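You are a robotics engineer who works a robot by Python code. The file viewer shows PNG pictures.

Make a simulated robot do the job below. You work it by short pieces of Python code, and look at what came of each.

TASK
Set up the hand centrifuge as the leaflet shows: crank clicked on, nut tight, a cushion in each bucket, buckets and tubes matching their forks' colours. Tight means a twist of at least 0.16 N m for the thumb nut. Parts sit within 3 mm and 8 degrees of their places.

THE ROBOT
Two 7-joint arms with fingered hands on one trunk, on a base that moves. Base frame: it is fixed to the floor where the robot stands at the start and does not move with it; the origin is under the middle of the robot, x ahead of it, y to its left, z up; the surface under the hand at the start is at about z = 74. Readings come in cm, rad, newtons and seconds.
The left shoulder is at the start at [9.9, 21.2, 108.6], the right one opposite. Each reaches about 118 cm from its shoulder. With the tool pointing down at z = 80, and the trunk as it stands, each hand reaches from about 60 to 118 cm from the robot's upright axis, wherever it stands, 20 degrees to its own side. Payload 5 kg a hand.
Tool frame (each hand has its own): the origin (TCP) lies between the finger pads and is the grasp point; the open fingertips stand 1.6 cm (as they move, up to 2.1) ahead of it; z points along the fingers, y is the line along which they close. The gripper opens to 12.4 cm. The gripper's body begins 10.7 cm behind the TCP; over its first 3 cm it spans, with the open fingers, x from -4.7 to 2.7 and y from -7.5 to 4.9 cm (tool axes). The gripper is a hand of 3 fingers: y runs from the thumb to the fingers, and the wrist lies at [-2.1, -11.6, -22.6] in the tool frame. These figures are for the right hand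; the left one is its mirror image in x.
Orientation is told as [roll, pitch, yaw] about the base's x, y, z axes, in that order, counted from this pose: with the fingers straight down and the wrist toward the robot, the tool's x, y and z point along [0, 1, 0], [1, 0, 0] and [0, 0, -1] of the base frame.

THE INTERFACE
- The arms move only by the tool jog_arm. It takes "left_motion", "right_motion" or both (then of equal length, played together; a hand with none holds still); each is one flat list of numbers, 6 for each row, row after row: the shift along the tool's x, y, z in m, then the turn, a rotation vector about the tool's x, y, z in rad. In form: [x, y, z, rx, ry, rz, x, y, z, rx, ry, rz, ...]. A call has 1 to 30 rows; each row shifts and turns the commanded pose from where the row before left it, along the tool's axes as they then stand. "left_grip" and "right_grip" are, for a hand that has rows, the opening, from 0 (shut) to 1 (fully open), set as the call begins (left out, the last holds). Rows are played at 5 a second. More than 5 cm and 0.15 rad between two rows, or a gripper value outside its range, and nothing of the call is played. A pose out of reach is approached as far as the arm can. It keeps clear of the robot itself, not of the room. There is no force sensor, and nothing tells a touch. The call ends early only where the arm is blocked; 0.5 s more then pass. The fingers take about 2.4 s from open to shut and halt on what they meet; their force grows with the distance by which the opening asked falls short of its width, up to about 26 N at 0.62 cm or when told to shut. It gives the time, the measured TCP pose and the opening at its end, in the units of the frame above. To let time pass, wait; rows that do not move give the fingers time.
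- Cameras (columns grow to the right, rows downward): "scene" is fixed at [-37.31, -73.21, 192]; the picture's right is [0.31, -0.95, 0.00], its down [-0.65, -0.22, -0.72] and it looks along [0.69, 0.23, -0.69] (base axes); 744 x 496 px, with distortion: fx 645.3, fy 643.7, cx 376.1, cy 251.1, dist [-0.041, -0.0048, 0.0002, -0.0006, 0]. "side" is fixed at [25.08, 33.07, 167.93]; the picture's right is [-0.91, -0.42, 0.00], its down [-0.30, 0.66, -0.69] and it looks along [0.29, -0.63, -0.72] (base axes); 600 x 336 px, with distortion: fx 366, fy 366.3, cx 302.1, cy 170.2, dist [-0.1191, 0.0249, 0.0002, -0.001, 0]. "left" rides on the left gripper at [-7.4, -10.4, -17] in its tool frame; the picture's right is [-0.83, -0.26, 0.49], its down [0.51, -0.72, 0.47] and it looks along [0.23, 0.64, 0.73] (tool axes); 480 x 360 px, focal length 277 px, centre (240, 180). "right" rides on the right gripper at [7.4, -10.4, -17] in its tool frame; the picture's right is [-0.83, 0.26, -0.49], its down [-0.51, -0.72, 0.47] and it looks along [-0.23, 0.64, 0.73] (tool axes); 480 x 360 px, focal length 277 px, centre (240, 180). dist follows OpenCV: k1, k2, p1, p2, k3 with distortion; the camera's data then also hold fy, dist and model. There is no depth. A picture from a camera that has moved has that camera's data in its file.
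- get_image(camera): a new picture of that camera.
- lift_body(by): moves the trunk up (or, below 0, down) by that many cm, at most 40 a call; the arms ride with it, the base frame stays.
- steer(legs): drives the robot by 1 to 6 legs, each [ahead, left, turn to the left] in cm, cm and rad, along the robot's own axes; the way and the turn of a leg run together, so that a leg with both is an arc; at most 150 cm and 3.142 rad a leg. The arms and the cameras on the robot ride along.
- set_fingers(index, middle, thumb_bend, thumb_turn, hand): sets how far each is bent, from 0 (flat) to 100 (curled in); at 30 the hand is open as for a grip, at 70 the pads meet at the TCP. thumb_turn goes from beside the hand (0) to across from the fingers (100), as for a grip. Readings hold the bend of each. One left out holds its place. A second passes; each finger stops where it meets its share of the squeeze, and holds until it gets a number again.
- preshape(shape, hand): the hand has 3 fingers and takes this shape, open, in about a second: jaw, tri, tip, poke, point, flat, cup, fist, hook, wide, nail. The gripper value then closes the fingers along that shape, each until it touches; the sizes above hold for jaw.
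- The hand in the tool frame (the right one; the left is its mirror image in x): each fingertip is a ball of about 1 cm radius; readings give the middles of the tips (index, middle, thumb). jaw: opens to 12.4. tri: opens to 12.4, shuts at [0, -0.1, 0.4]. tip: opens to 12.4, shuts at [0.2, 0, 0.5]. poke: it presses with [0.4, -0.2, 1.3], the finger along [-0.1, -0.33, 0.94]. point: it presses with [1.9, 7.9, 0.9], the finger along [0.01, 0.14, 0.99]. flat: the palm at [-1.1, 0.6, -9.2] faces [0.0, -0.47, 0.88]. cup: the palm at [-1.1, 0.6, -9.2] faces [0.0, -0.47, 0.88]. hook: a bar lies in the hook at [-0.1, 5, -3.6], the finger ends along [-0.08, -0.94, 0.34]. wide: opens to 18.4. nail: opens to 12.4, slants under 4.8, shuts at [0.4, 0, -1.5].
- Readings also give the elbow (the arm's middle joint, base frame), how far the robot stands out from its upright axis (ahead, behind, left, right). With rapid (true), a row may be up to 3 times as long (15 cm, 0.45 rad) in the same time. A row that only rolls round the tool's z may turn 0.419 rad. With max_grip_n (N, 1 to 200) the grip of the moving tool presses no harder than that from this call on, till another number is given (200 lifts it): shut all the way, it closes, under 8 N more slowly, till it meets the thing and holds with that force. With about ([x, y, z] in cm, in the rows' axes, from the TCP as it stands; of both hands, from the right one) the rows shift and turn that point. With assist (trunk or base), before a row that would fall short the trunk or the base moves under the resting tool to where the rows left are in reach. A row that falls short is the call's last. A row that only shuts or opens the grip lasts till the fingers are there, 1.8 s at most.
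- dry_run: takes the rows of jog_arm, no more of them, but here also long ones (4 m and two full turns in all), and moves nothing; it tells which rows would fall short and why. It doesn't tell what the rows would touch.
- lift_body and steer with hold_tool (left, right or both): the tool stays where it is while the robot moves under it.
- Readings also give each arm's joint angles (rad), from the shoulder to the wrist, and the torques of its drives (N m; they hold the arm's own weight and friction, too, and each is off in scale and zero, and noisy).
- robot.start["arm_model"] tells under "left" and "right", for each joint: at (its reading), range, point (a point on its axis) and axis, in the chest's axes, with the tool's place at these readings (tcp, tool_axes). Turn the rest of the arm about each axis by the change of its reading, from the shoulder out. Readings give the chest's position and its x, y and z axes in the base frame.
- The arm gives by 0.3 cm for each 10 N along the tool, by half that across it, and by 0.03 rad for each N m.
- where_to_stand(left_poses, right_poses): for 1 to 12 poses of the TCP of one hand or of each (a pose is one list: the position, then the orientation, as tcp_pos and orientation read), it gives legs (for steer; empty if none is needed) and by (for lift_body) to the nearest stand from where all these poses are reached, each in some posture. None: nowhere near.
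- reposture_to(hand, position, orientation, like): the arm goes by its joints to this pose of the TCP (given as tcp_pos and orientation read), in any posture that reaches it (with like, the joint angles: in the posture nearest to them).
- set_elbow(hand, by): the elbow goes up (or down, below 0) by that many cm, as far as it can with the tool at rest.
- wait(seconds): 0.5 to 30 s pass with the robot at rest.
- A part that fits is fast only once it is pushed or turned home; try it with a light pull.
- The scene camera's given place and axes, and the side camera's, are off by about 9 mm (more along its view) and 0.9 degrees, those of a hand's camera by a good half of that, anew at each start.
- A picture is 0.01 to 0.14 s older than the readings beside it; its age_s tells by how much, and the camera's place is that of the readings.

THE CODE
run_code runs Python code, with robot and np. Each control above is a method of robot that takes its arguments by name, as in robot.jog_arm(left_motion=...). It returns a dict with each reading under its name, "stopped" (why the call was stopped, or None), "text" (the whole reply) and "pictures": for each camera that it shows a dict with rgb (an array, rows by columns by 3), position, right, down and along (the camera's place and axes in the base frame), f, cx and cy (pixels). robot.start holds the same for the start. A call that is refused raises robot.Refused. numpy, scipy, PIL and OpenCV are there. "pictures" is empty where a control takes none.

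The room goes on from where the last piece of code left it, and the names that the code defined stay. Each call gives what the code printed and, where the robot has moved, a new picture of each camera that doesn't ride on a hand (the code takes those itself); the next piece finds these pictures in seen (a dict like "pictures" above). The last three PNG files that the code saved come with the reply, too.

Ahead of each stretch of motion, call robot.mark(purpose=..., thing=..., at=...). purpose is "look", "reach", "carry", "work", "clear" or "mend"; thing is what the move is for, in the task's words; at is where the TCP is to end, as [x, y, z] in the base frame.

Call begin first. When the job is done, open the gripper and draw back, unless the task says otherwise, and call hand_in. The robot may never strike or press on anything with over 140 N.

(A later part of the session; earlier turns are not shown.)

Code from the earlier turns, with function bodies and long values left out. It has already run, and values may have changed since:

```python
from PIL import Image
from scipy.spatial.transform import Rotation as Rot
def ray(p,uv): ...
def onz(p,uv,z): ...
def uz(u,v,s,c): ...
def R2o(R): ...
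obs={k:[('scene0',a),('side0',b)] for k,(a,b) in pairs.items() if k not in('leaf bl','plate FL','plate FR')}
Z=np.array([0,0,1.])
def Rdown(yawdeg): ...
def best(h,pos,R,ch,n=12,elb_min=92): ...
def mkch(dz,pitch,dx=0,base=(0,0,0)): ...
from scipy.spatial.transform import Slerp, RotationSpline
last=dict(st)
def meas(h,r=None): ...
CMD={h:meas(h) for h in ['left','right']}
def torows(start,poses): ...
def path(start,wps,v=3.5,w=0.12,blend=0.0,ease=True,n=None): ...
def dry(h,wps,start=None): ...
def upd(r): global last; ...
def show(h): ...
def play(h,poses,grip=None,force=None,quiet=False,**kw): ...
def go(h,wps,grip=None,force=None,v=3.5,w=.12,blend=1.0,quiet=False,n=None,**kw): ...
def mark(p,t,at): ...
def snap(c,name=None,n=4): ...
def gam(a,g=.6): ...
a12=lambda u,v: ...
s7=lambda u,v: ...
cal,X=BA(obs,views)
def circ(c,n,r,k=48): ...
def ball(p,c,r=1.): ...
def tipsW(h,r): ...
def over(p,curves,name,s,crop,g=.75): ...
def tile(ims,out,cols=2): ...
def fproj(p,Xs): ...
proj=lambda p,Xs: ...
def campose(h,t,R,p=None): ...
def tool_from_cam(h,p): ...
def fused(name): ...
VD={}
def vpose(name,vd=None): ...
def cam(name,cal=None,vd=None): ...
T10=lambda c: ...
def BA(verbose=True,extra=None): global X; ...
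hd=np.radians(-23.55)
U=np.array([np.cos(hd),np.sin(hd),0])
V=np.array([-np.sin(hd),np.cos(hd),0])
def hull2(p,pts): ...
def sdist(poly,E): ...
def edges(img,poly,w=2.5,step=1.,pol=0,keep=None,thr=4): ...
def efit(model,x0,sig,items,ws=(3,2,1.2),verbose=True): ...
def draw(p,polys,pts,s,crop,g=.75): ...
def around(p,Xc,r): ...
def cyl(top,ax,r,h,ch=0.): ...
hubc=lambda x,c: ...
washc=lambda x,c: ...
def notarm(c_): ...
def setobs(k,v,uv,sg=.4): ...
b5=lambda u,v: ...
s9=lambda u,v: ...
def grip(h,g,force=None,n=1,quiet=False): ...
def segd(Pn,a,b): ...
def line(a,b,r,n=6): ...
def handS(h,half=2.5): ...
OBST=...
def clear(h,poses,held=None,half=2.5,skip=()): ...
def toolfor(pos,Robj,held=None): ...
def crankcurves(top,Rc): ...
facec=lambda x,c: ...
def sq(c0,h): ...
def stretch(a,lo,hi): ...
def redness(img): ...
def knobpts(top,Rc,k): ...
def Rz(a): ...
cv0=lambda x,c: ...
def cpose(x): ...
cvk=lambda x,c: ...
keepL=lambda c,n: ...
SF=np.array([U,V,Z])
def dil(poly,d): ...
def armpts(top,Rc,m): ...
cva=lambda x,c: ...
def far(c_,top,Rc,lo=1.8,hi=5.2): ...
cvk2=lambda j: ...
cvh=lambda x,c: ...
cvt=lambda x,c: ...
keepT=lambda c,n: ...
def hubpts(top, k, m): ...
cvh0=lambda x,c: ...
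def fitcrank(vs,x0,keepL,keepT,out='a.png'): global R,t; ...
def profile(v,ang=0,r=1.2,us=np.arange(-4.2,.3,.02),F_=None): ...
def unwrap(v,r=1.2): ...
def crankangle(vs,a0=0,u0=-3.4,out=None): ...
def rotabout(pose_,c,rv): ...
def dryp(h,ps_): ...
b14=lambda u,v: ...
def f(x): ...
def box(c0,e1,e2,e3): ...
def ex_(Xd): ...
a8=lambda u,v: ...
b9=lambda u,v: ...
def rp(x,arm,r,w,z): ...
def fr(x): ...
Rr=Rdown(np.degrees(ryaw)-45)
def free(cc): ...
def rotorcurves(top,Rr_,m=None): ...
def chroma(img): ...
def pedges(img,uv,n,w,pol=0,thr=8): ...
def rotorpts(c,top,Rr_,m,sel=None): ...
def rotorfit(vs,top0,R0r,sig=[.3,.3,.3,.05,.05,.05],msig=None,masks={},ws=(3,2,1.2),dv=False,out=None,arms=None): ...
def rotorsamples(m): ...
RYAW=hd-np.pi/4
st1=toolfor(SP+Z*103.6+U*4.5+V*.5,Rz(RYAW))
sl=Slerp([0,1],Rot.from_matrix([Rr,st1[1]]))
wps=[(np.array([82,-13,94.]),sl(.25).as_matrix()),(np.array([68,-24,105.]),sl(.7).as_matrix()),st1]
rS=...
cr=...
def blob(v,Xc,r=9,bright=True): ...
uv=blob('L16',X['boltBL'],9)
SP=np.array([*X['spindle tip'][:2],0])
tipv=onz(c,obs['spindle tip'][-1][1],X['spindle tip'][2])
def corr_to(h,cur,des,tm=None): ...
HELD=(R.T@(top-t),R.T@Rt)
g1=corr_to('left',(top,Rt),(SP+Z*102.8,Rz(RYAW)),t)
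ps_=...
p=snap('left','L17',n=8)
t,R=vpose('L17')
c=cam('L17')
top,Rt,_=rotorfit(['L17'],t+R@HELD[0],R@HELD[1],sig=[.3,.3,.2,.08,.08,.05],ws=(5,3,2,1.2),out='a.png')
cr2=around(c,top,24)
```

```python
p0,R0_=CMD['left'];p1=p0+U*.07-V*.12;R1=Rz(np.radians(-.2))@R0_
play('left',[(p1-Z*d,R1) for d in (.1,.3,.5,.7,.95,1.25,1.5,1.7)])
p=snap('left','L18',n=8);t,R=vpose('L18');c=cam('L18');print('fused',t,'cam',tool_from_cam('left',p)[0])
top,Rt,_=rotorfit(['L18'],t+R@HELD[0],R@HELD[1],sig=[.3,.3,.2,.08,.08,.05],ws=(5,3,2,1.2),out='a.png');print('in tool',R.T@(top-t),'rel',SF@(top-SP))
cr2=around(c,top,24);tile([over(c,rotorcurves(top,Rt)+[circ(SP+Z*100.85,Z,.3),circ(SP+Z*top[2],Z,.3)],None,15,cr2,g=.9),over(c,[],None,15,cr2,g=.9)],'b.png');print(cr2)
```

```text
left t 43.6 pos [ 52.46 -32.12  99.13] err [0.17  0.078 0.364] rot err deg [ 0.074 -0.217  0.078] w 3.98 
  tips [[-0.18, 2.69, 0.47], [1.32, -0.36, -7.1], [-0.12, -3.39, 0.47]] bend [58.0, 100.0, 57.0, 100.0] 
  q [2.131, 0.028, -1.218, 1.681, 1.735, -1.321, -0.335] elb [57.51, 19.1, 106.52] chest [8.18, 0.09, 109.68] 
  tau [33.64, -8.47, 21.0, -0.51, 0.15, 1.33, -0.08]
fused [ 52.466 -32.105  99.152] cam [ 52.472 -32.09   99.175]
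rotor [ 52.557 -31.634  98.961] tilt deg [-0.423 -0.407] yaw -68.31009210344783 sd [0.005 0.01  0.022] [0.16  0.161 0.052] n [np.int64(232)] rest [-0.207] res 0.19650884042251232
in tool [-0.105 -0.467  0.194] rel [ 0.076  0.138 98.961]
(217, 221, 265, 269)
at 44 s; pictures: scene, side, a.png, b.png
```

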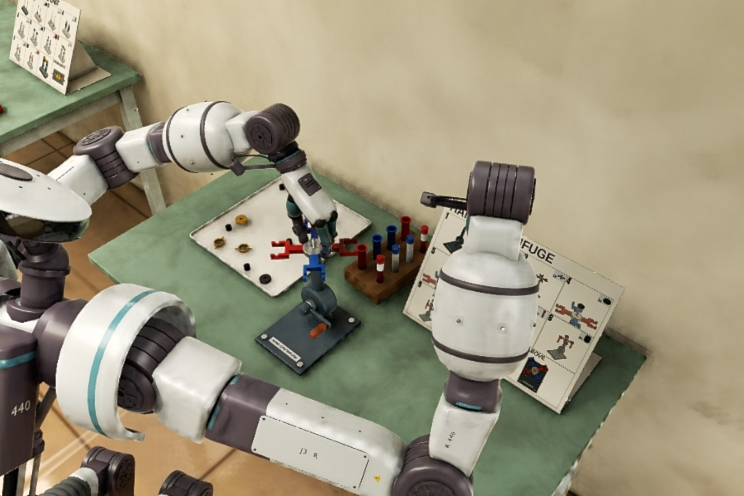

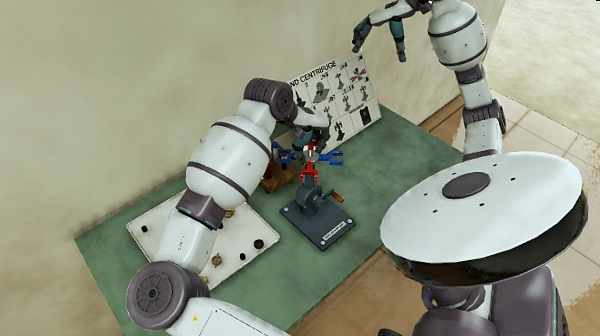

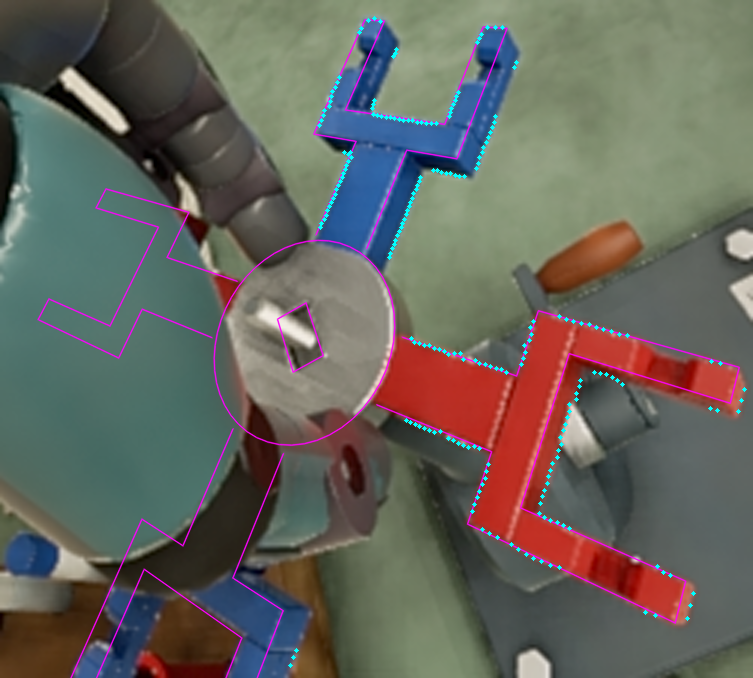

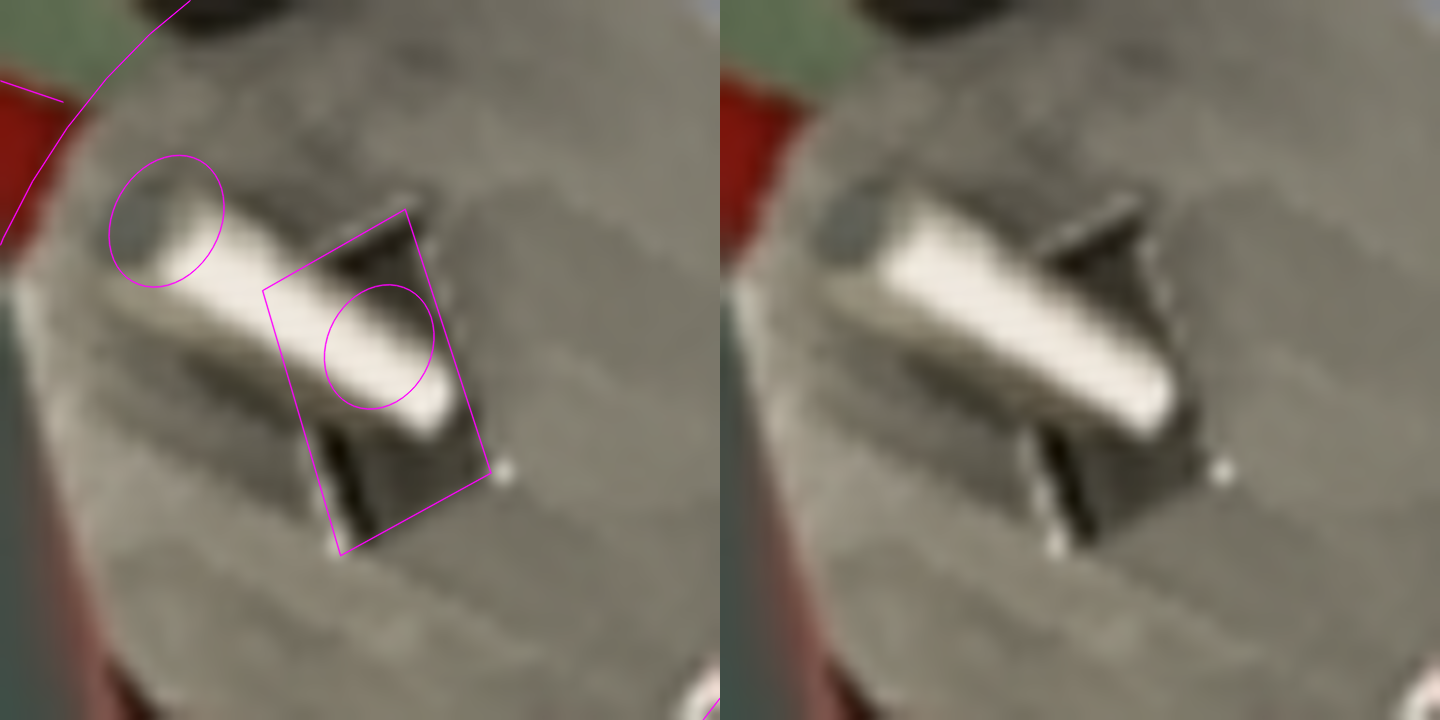

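```python
HUBZ=98.62
def addrotor(bk=False):
    for a in range(4):
        Ra=Rz(RYAW+a*np.pi/2);o=SP+Z*(HUBZ-.6)
        OBST['arm%d'%a]=(o,o+Ra@[5.6,0,0],.9);OBST['bar%d'%a]=(o+Ra@[5.6,-1.8,0],o+Ra@[5.6,1.8,0],.7)
        for s in(1,-1): OBST['pr%d%d'%(a,s)]=(o+Ra@[5.6,1.85*s,0],o+Ra@[8.6,1.85*s,0],.7)
        if bk: OBST['bk%d'%a]=(o+Ra@[7.8,0,3.5],o+Ra@[7.8,0,-9],1.3)
addrotor()
p0,R0_=CMD['left']
mark('clear','rotor',p0+Z*5)
play('left',[(p0+Z*.3,R0_)]*3+[(p0+Z*d,R0_) for d in (.5,1.5,3,4.5,5.2)],grip=.52,force=200)
mark('reach','washer',[*X['washer'][:2],76])
r=upd(robot.preshape(shape='nail',hand='left'));show('left')
Rw=Rdown(np.degrees(hd)-90);w0=X['washer']
hov=(np.array([w0[0],w0[1],80.5]),Rw)
ps_=path(CMD['left'],[(np.array([58.5,-18,103.]),Rw),(np.array([w0[0],w0[1],94]),Rw),hov],3.6,.12,1.3);print(len(ps_),clear('left',ps_,half=4))
if dryp('left',ps_):
    play('left',ps_,grip=4.1/12.4)
    p=snap('left','L19',n=8);t,R=vpose('L19');c=cam('L19')
    over(c,[ball(c,t+R@np.array(x),.95) for x in last['left_fingertips']]+[circ(w0,Z,1.5)],'a.png',6,(160,130,360,350),g=.7)
```

```text
left t 45.6 pos [ 52.47 -32.07 103.97] err [0.18  0.128 0.004] rot err deg [-0.032 -0.172  0.078] w 6.41 
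  tips [[0.0, 4.1, 0.49], [1.33, -0.44, -5.63], [-0.04, -4.3, 0.39]] bend [49.0, 93.0, 49.0, 100.0] 
  q [2.19, 0.01, -1.171, 1.646, 1.785, -1.361, -0.325] elb [57.85, 18.25, 109.55] chest [8.29, 0.02, 109.79] 
  tau [36.05, -7.1, 24.46, -1.89, 0.98, 0.99, 0.23]
left t 46.5 pos [ 52.44 -32.07 103.95] err [ 0.15   0.128 -0.016] rot err deg [ 0.149 -0.187 -0.036] w 10.95 
  tips [[-0.1, 7.0, 0.24], [1.33, -0.44, -5.63], [0.04, -7.14, 0.23]] bend [31.0, 93.0, 35.0, 98.0] 
  q [2.19, 0.01, -1.171, 1.648, 1.785, -1.361, -0.325] elb [57.85, 18.25, 109.55] chest [8.28, 0.02, 109.79] 
  tau [36.45, -5.63, 25.91, -1.03, 0.79, 0.95, 0.29]
12 [((0.5, 1), ('hand', 'stud')), ((2.7, 1), ('hand', 'column')), ((3.1, 1), ('hand', 'arm0')), ((3.1, 1), ('hand', 'arm1')), ((3.1, 1), ('hand', 'arm2')), ((3.1, 1), ('hand', 'arm3'))]
left t 50.0 pos [ 60.75 -13.42  80.42] err [ 0.052  0.28  -0.08 ] rot err deg [ 0.172 -0.324  0.161] w 4.12 
  tips [[-0.24, 3.09, -1.41], [1.37, -0.36, -5.54], [-0.24, -3.08, -1.62]] bend [67.0, 93.0, 50.0, 100.0] 
  q [1.843, 0.408, -1.25, 1.805, 1.679, -1.297, -0.681] elb [52.62, 37.18, 93.66] chest [8.29, 0.02, 109.76] 
  tau [37.41, -5.25, 24.65, 3.38, 1.1, 0.93, 0.03]
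at 50 s; pictures: scene, side, a.png
```

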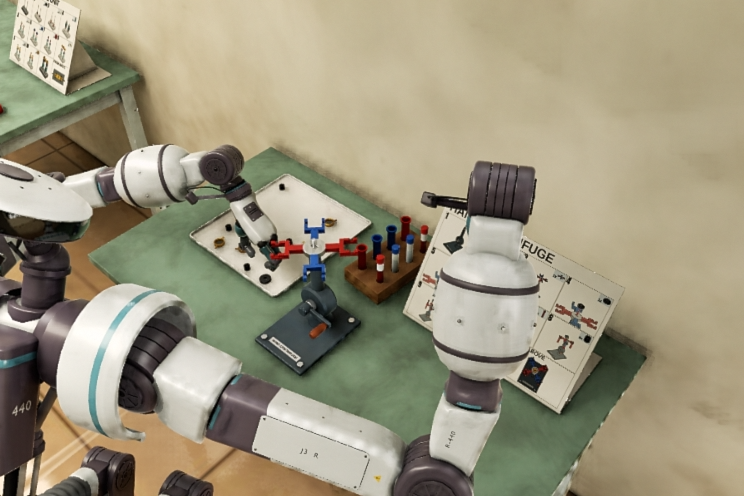

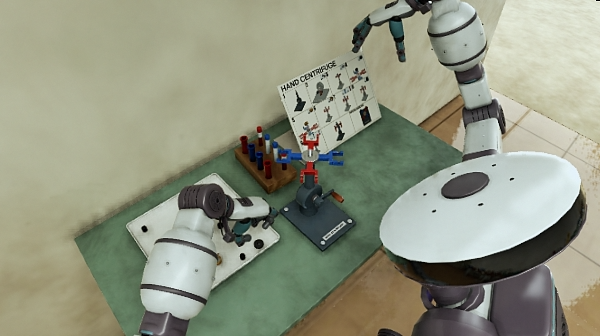

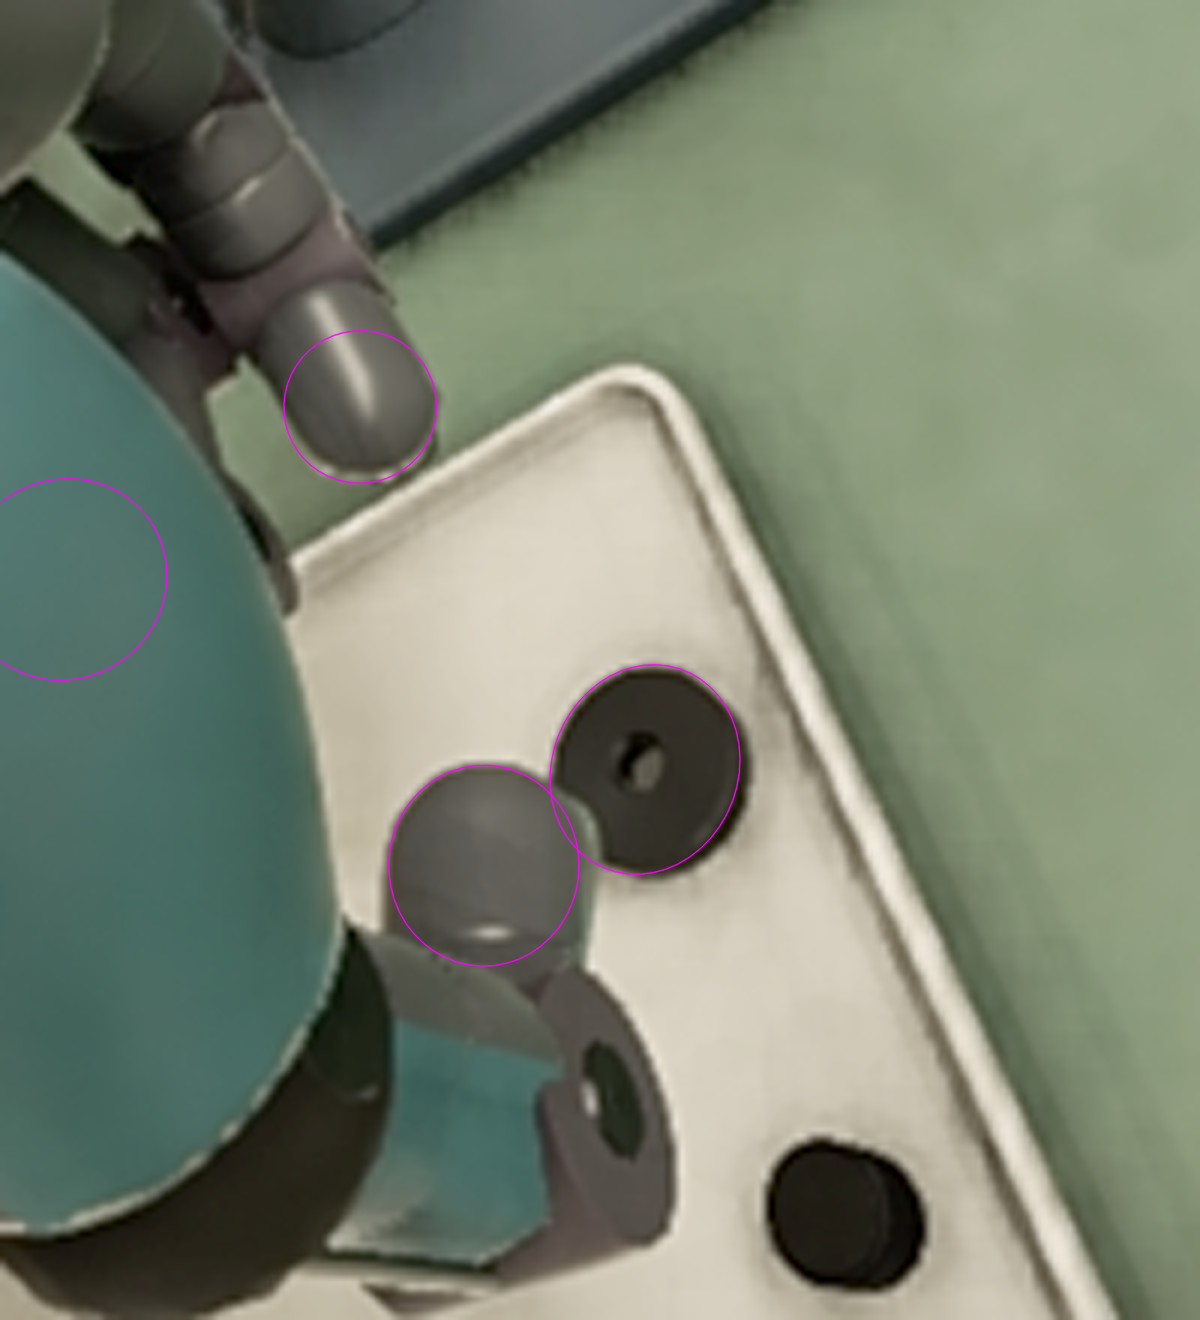

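```python
def totool(v,uv,axis,val):
    c=cam(v);t,R=vpose(v);o,d=ray(c,uv);o=R.T@(o-t);d=R.T@d;return o+d*(val-o[axis])/d[axis]
k6=lambda u,v:uz(u,v,6,(160,130))
print('knuckle',totool('L19',k6(612,1100),0,-1.45),'rim',totool('L19',k6(660,1240),0,-1.45),totool('L19',k6(675,1130),0,-1.45),'thumb nail',totool('L19',k6(600,830),0,-.9),totool('L19',k6(565,795),0,-.7),'index nail',totool('L19',k6(395,480),0,-.24))
keepw=lambda c_,n:~((c_[:,0]<262)&(c_[:,1]>258))
xw,Es=efit(None,[*w0,1.5,.7],[1,1,.01,.02,.02],[dict(cam=c,curve=washc,pol=1,keep=keepw)])
cushc=lambda x,c:hull2(c,cyl(x[:3],Z,x[3],x[4],.08))
xq,Eq=efit(None,[*X['cushA'][:2],75.9,.65,1.4],[.3,.3,.3,.2,.3],[dict(cam=cam(v),curve=cushc,pol=1) for v in ['L19','L11']])
print('washer in tool',R.T@(xw[:3]-t),'cushion rel washer',R.T@(xq[:3]-xw[:3]))
tile([draw(c,[washc(xw,c)],Es,10,around(c,xw[:3],25)),draw(c,[cushc(xq,c)],Eq[:1],10,around(c,xq[:3],25))],'a.png')
snap('side','side19');q=cam('side19');over(q,[ball(q,t+R@np.array(x),.95) for x in last['left_fingertips']],'b.png',14,around(q,t+Z*3,28))
```

```text
knuckle [-1.45  -6.051 -3.165] rim [-1.45  -7.082 -3.074] [-1.45  -6.161 -2.029] thumb nail [-0.9   -2.579  0.106] [-0.7   -2.105 -0.049] index nail [-0.24   2.114 -1.015]
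fit [ 60.703 -13.763  75.114   1.467   0.699] 
 sd [0.007 0.008 0.01  0.005 0.019] n [86] med res 0.09397810768269209
fit [62.714 -7.785 76.015  0.772  1.453] 
 sd [0.005 0.005 0.021 0.004 0.032] n [85, 51] med res 0.09951631737094596
washer in tool [0.105 0.318 5.317] cushion rel washer [-0.525 -6.289 -0.875]
at 50 s; pictures: a.png, b.png
```

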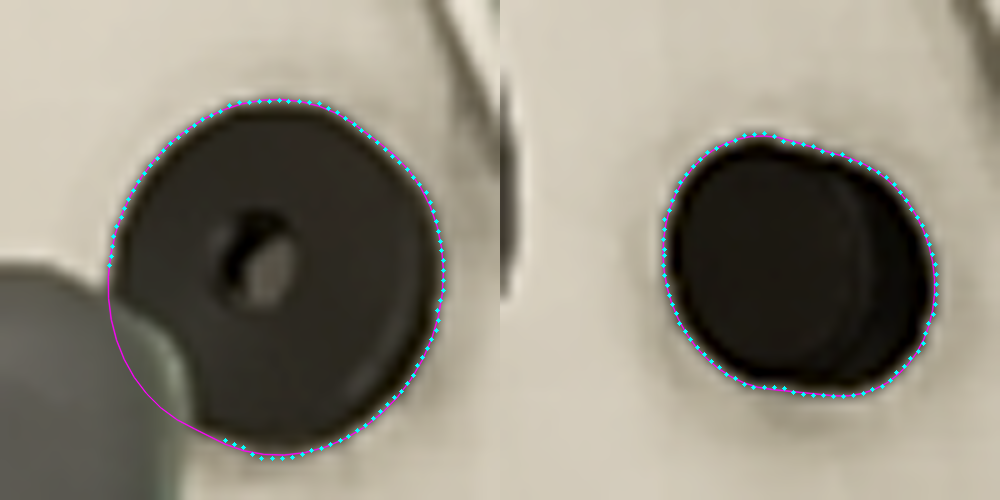

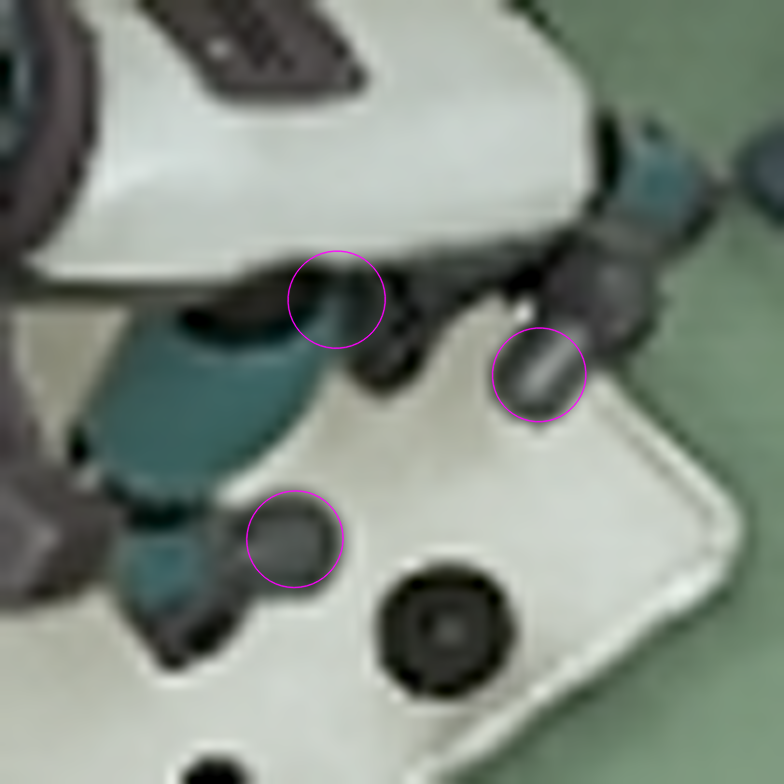

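```python
Rw=Rdown(np.degrees(hd)-90-17)
wc=np.array([60.67,-13.72,0])
gpos=wc-Rw@[-.24,0,0]-np.array([.03,.15,0])
ps_=path(CMD['left'],[(gpos+Z*77,Rw),(gpos+Z*74.45,Rw)],1.3,.1,.5)
if dryp('left',ps_):
    play('left',ps_)
    p=snap('left','L20',n=6);t,R=vpose('L20');c=cam('L20');print('fused',t)
    def washfit(v,x0,keep,sig=[1,1,.01,.02,.02]):
        c=cam(v);return efit(None,[*x0,1.48,.68],sig,[dict(cam=c,curve=washc,pol=1,keep=keep)])
    xw,Es=washfit('L20',[*wc[:2],75.16],lambda c_,n:(np.abs(n[:,0])>.6))
    print('washer in tool',R.T@(xw[:3]-t))
    Image.fromarray(draw(c,[washc(xw,c)]+[proj(c,ball(c,t+R@np.array(x),.95)) for x in last['left_fingertips'][::2]],Es,6,(160,150,360,360))).save('a.png')
```

```text
left t 51.7 pos [ 60.8  -13.94  74.56] err [-0.022  0.086  0.11 ] rot err deg [0.024 0.205 0.145] w 4.12 
  tips [[-0.24, 3.09, -1.41], [1.37, -0.36, -5.54], [-0.24, -3.08, -1.62]] bend [67.0, 93.0, 50.0, 100.0] 
  q [1.794, 0.34, -1.29, 1.67, 1.752, -1.396, -1.033] elb [52.68, 34.06, 91.1] chest [8.28, 0.02, 109.78] 
  tau [36.32, -6.53, 23.36, 4.36, 1.5, 0.67, 0.26]
fused [ 60.785 -13.905  74.564]
fit [ 60.803 -13.77   75.16    1.481   0.682] 
 sd [0.005 0.01  0.01  0.004 0.016] n [83] med res 0.09567654059506374
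washer in tool [-0.076 -0.113 -0.596]
at 52 s; pictures: scene, side, a.png
```

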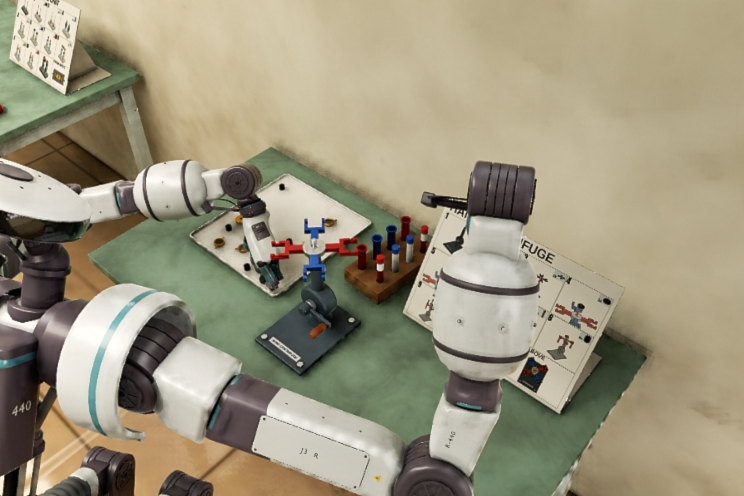

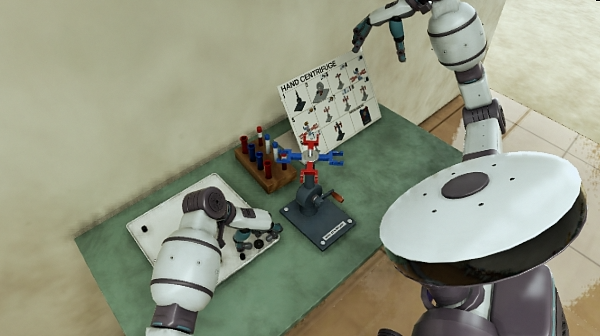

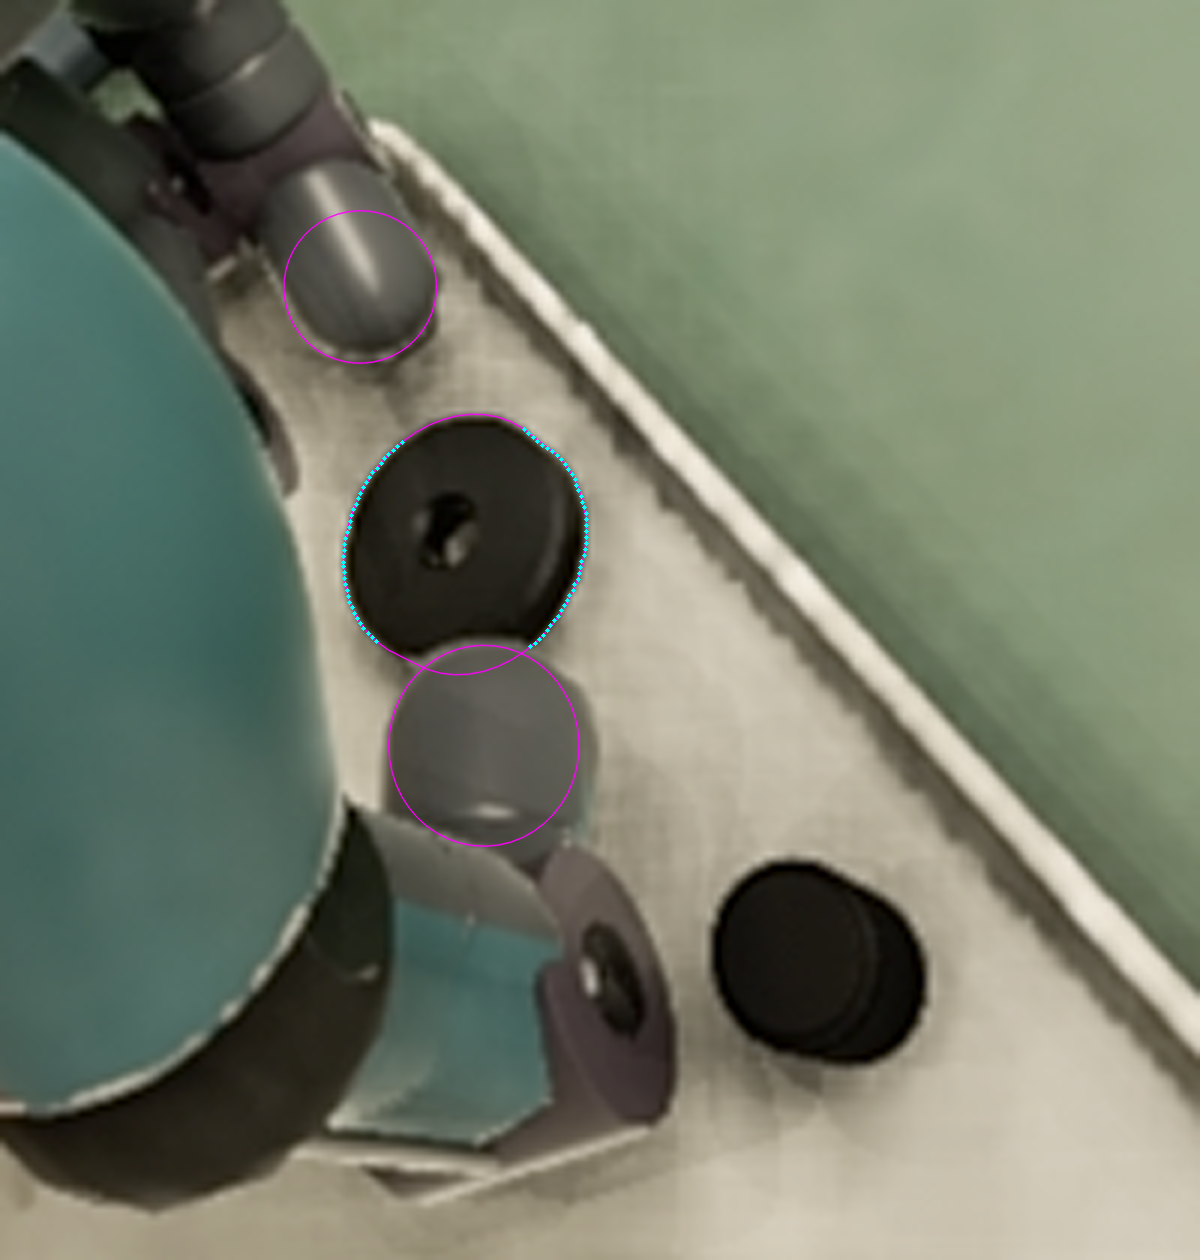

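```python
p0=CMD['left'][0]+Rw@[.16,-.11,0]
play('left',[(p0-Z*.2,Rw),(p0-Z*.45,Rw),(p0-Z*.6,Rw)])
play('left',[CMD['left']]*8,grip=0,force=5)
p=snap('left','L21',n=6);t,R=vpose('L21');c=cam('L21');print('fused',t)
xw,Es=washfit('L21',xw[:3],lambda c_,n:(np.abs(n[:,0])>.6))
print('washer in tool',R.T@(xw[:3]-t))
Image.fromarray(draw(c,[washc(xw,c)]+[proj(c,ball(c,t+R@np.array(x),.95)) for x in last['left_fingertips'][::2]],Es,7,(170,160,330,330))).save('a.png')
```

```text
left t 52.5 pos [ 61.14 -13.99  73.98] err [0.125 0.056 0.13 ] rot err deg [0.024 0.205 0.145] w 4.12 
  tips [[-0.24, 3.09, -1.41], [1.37, -0.36, -5.54], [-0.24, -3.08, -1.62]] bend [67.0, 93.0, 50.0, 100.0] 
  q [1.789, 0.337, -1.292, 1.658, 1.749, -1.396, -1.044] elb [52.79, 33.88, 90.84] chest [8.28, 0.03, 109.78] 
  tau [38.16, -7.71, 24.22, 4.13, 1.62, 0.41, 0.08]
left t 54.9 pos [ 61.15 -13.99  74.  ] err [0.135 0.056 0.15 ] rot err deg [0.068 0.168 0.145] w 2.26 
  tips [[-0.51, 2.01, -1.5], [1.38, -0.43, -6.77], [-0.4, -2.37, -1.59]] bend [72.0, 99.0, 50.0, 100.0] 
  q [1.789, 0.337, -1.292, 1.658, 1.747, -1.396, -1.042] elb [52.79, 33.88, 90.84] chest [8.27, 0.03, 109.78] 
  tau [36.04, -8.21, 22.92, 3.64, 1.41, 0.42, 0.08]
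fused [ 61.081 -13.948  73.998]
fit [ 60.938 -13.557  75.16    1.476   0.681] 
 sd [0.006 0.011 0.01  0.005 0.016] n [78] med res 0.08659288467407486
washer in tool [-0.366 -0.206 -1.161]
at 55 s; pictures: scene, side, a.png
```

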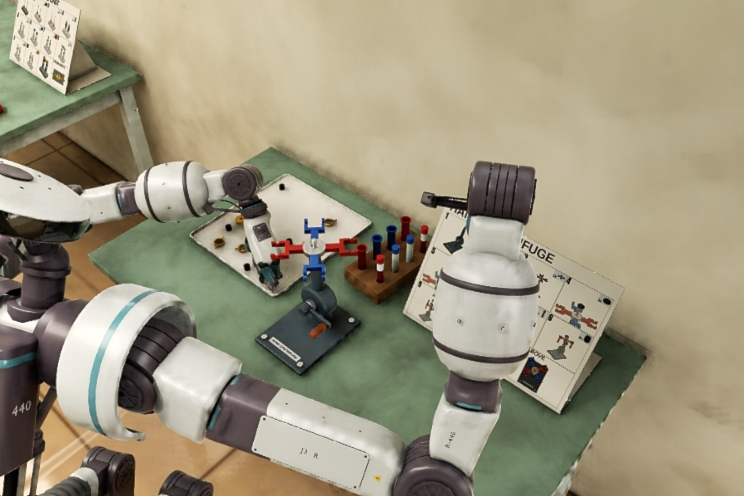

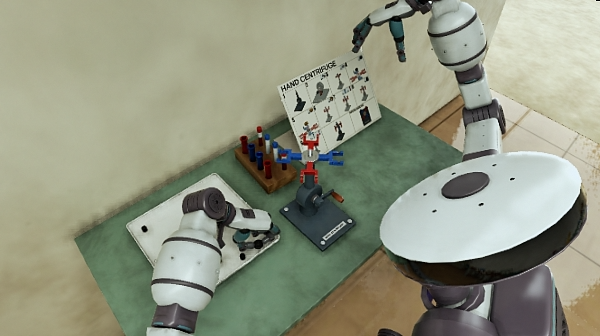

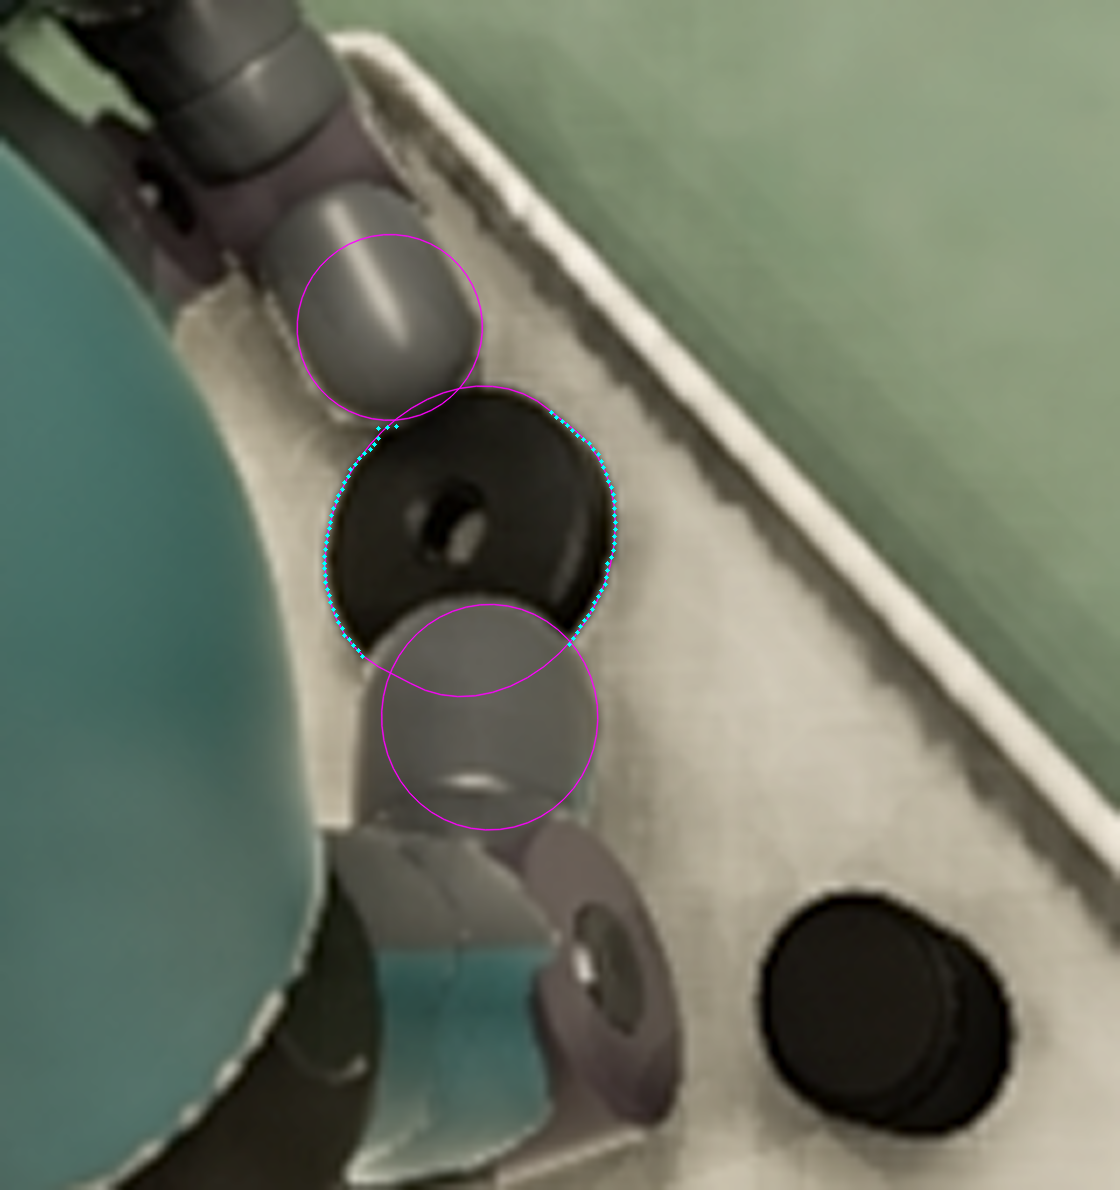

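```python
mark('carry','washer',[SP[0],SP[1],98.2])
p0=CMD['left'][0]
play('left',[(p0+Z*d,Rw) for d in (.8,1.6,2.4,3.2)])
p=snap('left','L22',n=6);t,R=vpose('L22');c=cam('L22')
washt=lambda x,c:hull2(c,cyl(x[:3],[x[3],x[4],1],1.477,.68,.05))
def washheld(v,intool,zs=.15,keep=lambda c_,n:(np.abs(n[:,0])>.6)&(c_[:,1]>219)):
    t,R=vpose(v);c=cam(v)
    x,Es=efit(None,[*(t+R@intool),0,0],[.5,.5,zs,.15,.15],[dict(cam=c,curve=washt,pol=1,keep=keep)],ws=(3,2,1.2))
    print('in tool',R.T@(x[:3]-t),'tilt',np.degrees(x[3:]))
    ax=np.array([x[3],x[4],1.])
    return x,draw(c,[washt(x,c),proj(c,circ(x[:3],ax,.42)),proj(c,circ(x[:3],ax,1.38))],Es,10,around(c,x[:3],40),g=.55)
x,im=washheld('L22',np.array([-.366,-.206,-1.16]));tile([im,over(c,[],None,10,around(c,x[:3],40),g=.55)],'a.png')
```

```text
left t 56.1 pos [ 61.14 -13.97  77.08] err [0.125 0.076 0.03 ] rot err deg [0.024 0.205 0.145] w 2.04 
  tips [[-0.48, 1.91, -1.4], [1.28, -0.35, -6.91], [-0.38, -2.33, -1.6]] bend [73.0, 100.0, 50.0, 100.0] 
  q [1.815, 0.335, -1.265, 1.676, 1.77, -1.424, -1.012] elb [53.13, 33.77, 91.86] chest [8.27, 0.02, 109.78] 
  tau [38.17, -7.92, 24.1, 4.16, 1.48, 0.46, 0.2]
fit [ 60.751 -13.688  77.852  -0.146  -0.068] 
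 sd [0.01  0.037 0.054 0.018 0.01 ] n [69] med res 0.1035393807228876
in tool [-0.407  0.008 -0.748] tilt [-8.378 -3.924]
at 56 s; pictures: scene, side, a.png
```

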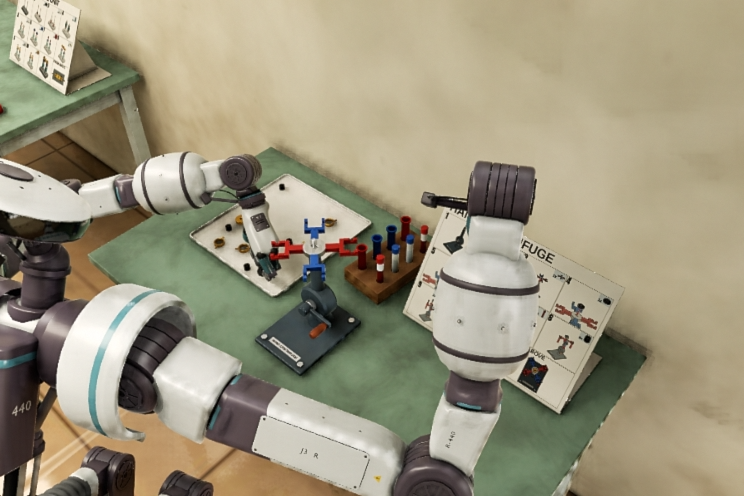

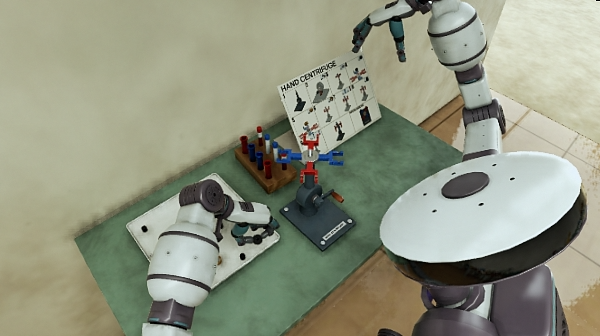

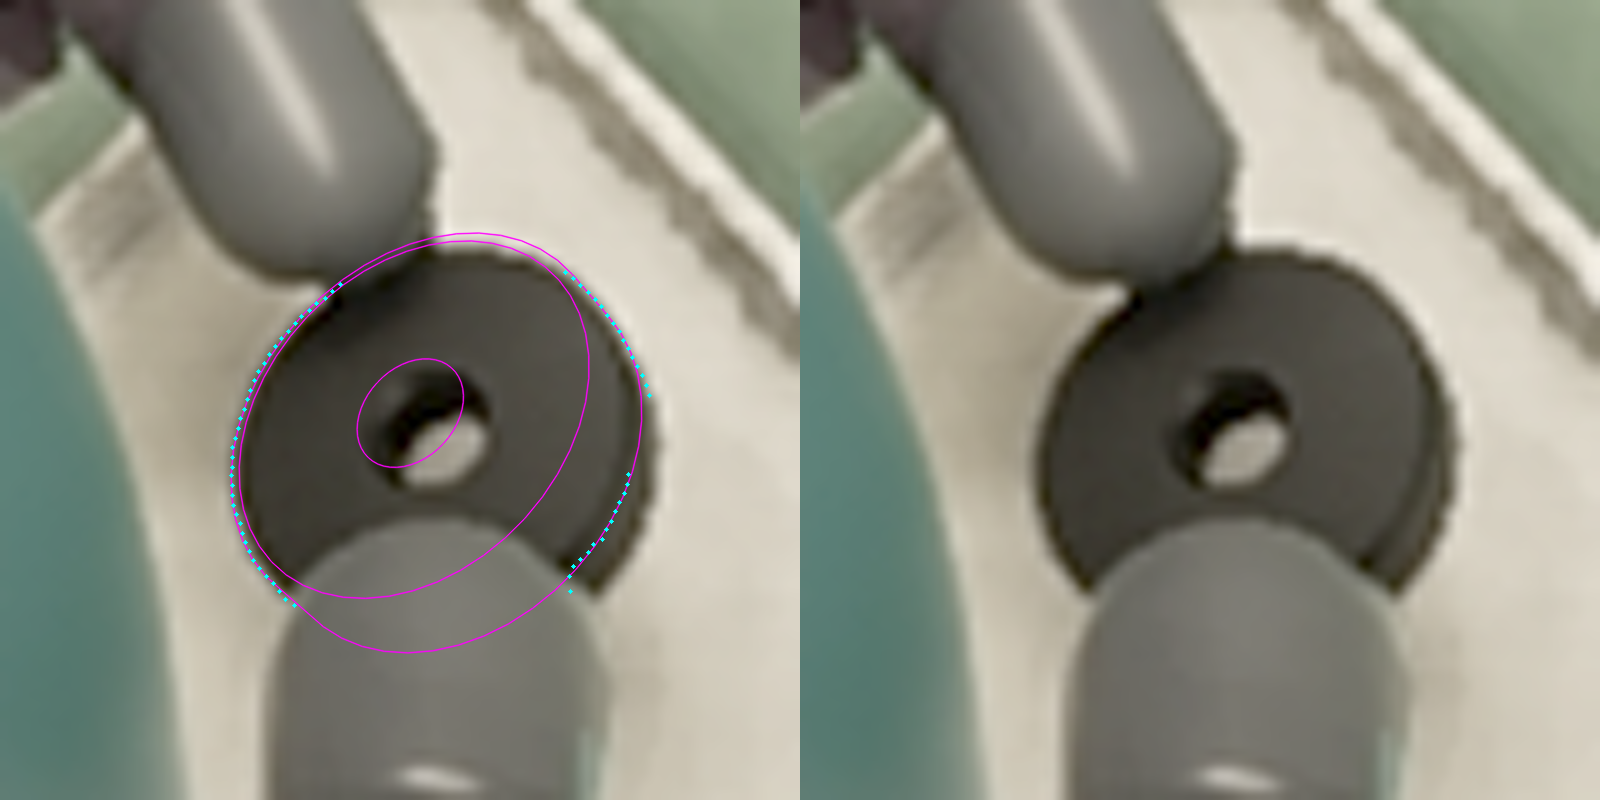

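```python
def washheld(v,intool,tilt=(0,0),zs=.15,keep=lambda c_,n:(c_[:,1]<252)&~((c_[:,0]<248)&(c_[:,1]<221)),ws=(5,4,3,2,1.2)):
    t,R=vpose(v);c=cam(v);uv0=proj(c,t+R@intool)[0]
    x,Es=efit(None,[*(t+R@intool),*tilt],[.5,.5,zs,.3,.3],[dict(cam=c,curve=washt,pol=1,keep=keep,img=np.clip(c['rgb'],35,255))],ws=ws)
    ax=np.array([x[3],x[4],1.]);ax/=np.linalg.norm(ax)
    print('in tool',R.T@(x[:3]-t),'axis in tool',R.T@ax,'tilt',np.degrees(np.arccos(ax[2])))
    return x,draw(c,[washt(x,c),proj(c,circ(x[:3],ax,.45)),proj(c,circ(x[:3]-ax*.6,ax,.4)),proj(c,circ(x[:3],ax,1.38))],Es,10,around(c,x[:3],40),g=.55)
d=c['position']-t;d[2]=0;d/=np.linalg.norm(d)
x,im=washheld('L22',np.array([-.45,-.2,-1.05]),d[:2]*.2);tile([im],'a.png',1);print(around(c,x[:3],40))
```

```text
fit [ 60.828 -13.411  77.923  -0.163   0.147] 
 sd [0.009 0.026 0.04  0.022 0.014] n [76] med res 0.09027287832367016
in tool [-0.528 -0.253 -0.818] axis in tool [-0.218 -0.004 -0.976] tilt 12.39356355442195
(198, 195, 278, 275)
at 56 s; pictures: a.png
```

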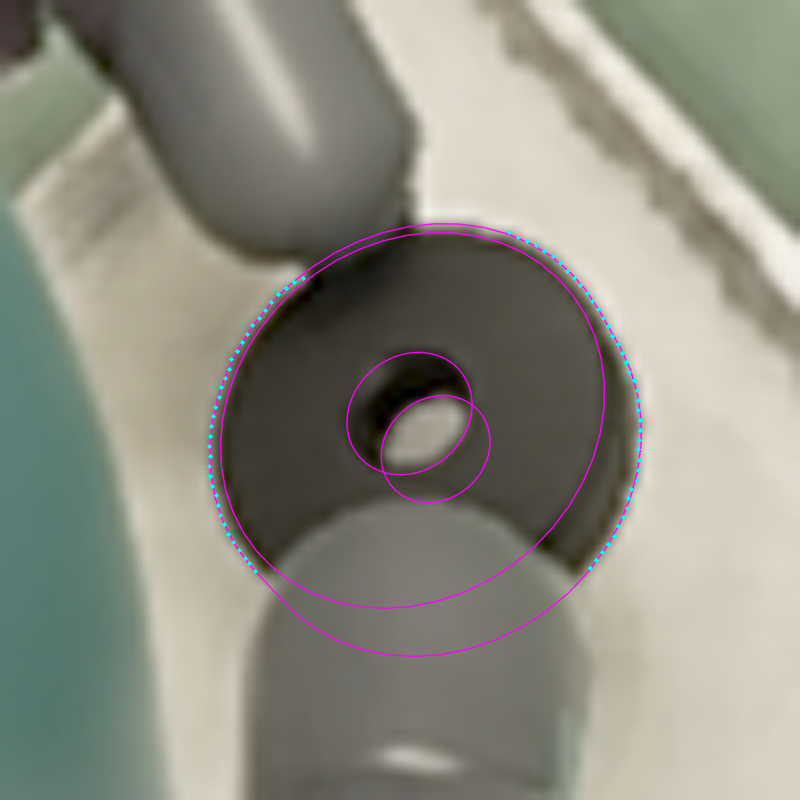

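```python
WT=R.T@(x[:3]-t)
Rs=Rdown(np.degrees(hd)-90)@Rot.from_rotvec([0,np.radians(-8),0]).as_matrix()
print(Rs@np.array([-0.218,-0.004,-0.976]))
st1=(SP+Z*102.9+U*2.3+V*.3-Rs@WT,Rs)
p0=CMD['left'][0]
ps_=path(CMD['left'],[(np.array([p0[0],p0[1]-.5,97.]),Rw),(np.array([58.5,-20,103.]),Rs),st1],2.8,.1,1.5)
print(len(ps_),clear('left',ps_,[np.r_[WT,1.5]],half=2))
```

```text
[-0.072  0.036  0.997]
17 [((1.0, 14), ('hand', 'stud')), ((1.1, 16), ('held', 'stud')), ((1.4, 16), ('hand', 'arm1')), ((1.5, 16), ('hand', 'arm0')), ((1.8, 15), ('hand', 'bar1')), ((1.8, 15), ('hand', 'pr11'))]
at 56 s; pictures: none, as the robot has not moved
```

```python
Rs=Rdown(np.degrees(hd)-90)@Rot.from_rotvec([0,np.radians(-11),0]).as_matrix()
st1=(SP+Z*102.9+U*2.3+V*.3-Rs@WT,Rs)
ps_=path(CMD['left'],[(np.array([p0[0],p0[1]-.5,97.]),Rw),(np.array([58.5,-20,103.]),Rs),st1],2.8,.1,1.5)
if dryp('left',ps_):
    play('left',ps_)
    p=snap('left','L23',n=8);t,R=vpose('L23');c=cam('L23');print('fused',t,'cam',tool_from_cam('left',p)[0])
    x,im=washheld('L23',WT,(0,0));
    cr=around(c,SP+Z*100,30);print(cr)
    tile([im,over(c,[circ(SP+Z*100.85,Z,.3),SP+Z*100.91]+rotorcurves(SP+Z*HUBZ,Rz(RYAW)),None,13,cr,g=.9)],'a.png')
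    top,Rt,_=rotorfit(['L23'],SP+Z*HUBZ,Rz(RYAW),sig=[.3,.3,.3,.03,.03,.05],ws=(4,2,1.2),out='b.png');print(SF@(top-SP))
```

```text
left t 59.9 pos [ 54.96 -32.74 101.99] err [ 0.068  0.011 -0.006] rot err deg [ 0.316 -0.136  0.104] w 2.02 
  tips [[-0.48, 1.91, -1.4], [1.28, -0.35, -6.91], [-0.32, -2.43, -1.64]] bend [73.0, 100.0, 50.0, 100.0] 
  q [2.201, -0.028, -1.234, 1.45, 1.972, -1.405, -0.407] elb [57.77, 16.6, 109.17] chest [8.26, 0.01, 109.55] 
  tau [37.56, -5.23, 24.66, -0.74, 1.17, 0.97, 0.22]
fused [ 54.922 -32.727 101.949] cam [ 54.884 -32.713 101.909]
fit [ 54.733 -32.298 102.904  -0.03    0.   ] 
 sd [0.01  0.028 0.055 0.025 0.019] n [70] med res 0.09735598801551933
in tool [-0.519 -0.323 -0.87 ] axis in tool [-0.218  0.006 -0.976] tilt 1.729585000817195
(247, 205, 307, 265)
rotor [ 52.52  -31.657  98.973] tilt deg [-0.804 -0.066] yaw -68.28159036573068 sd [0.009 0.008 0.027] [0.199 0.204 0.046] n [np.int64(250)] rest [-0.168] res 0.1665634055755985
[ 0.051  0.102 98.973]
at 60 s; pictures: scene, side, a.png, b.png
```

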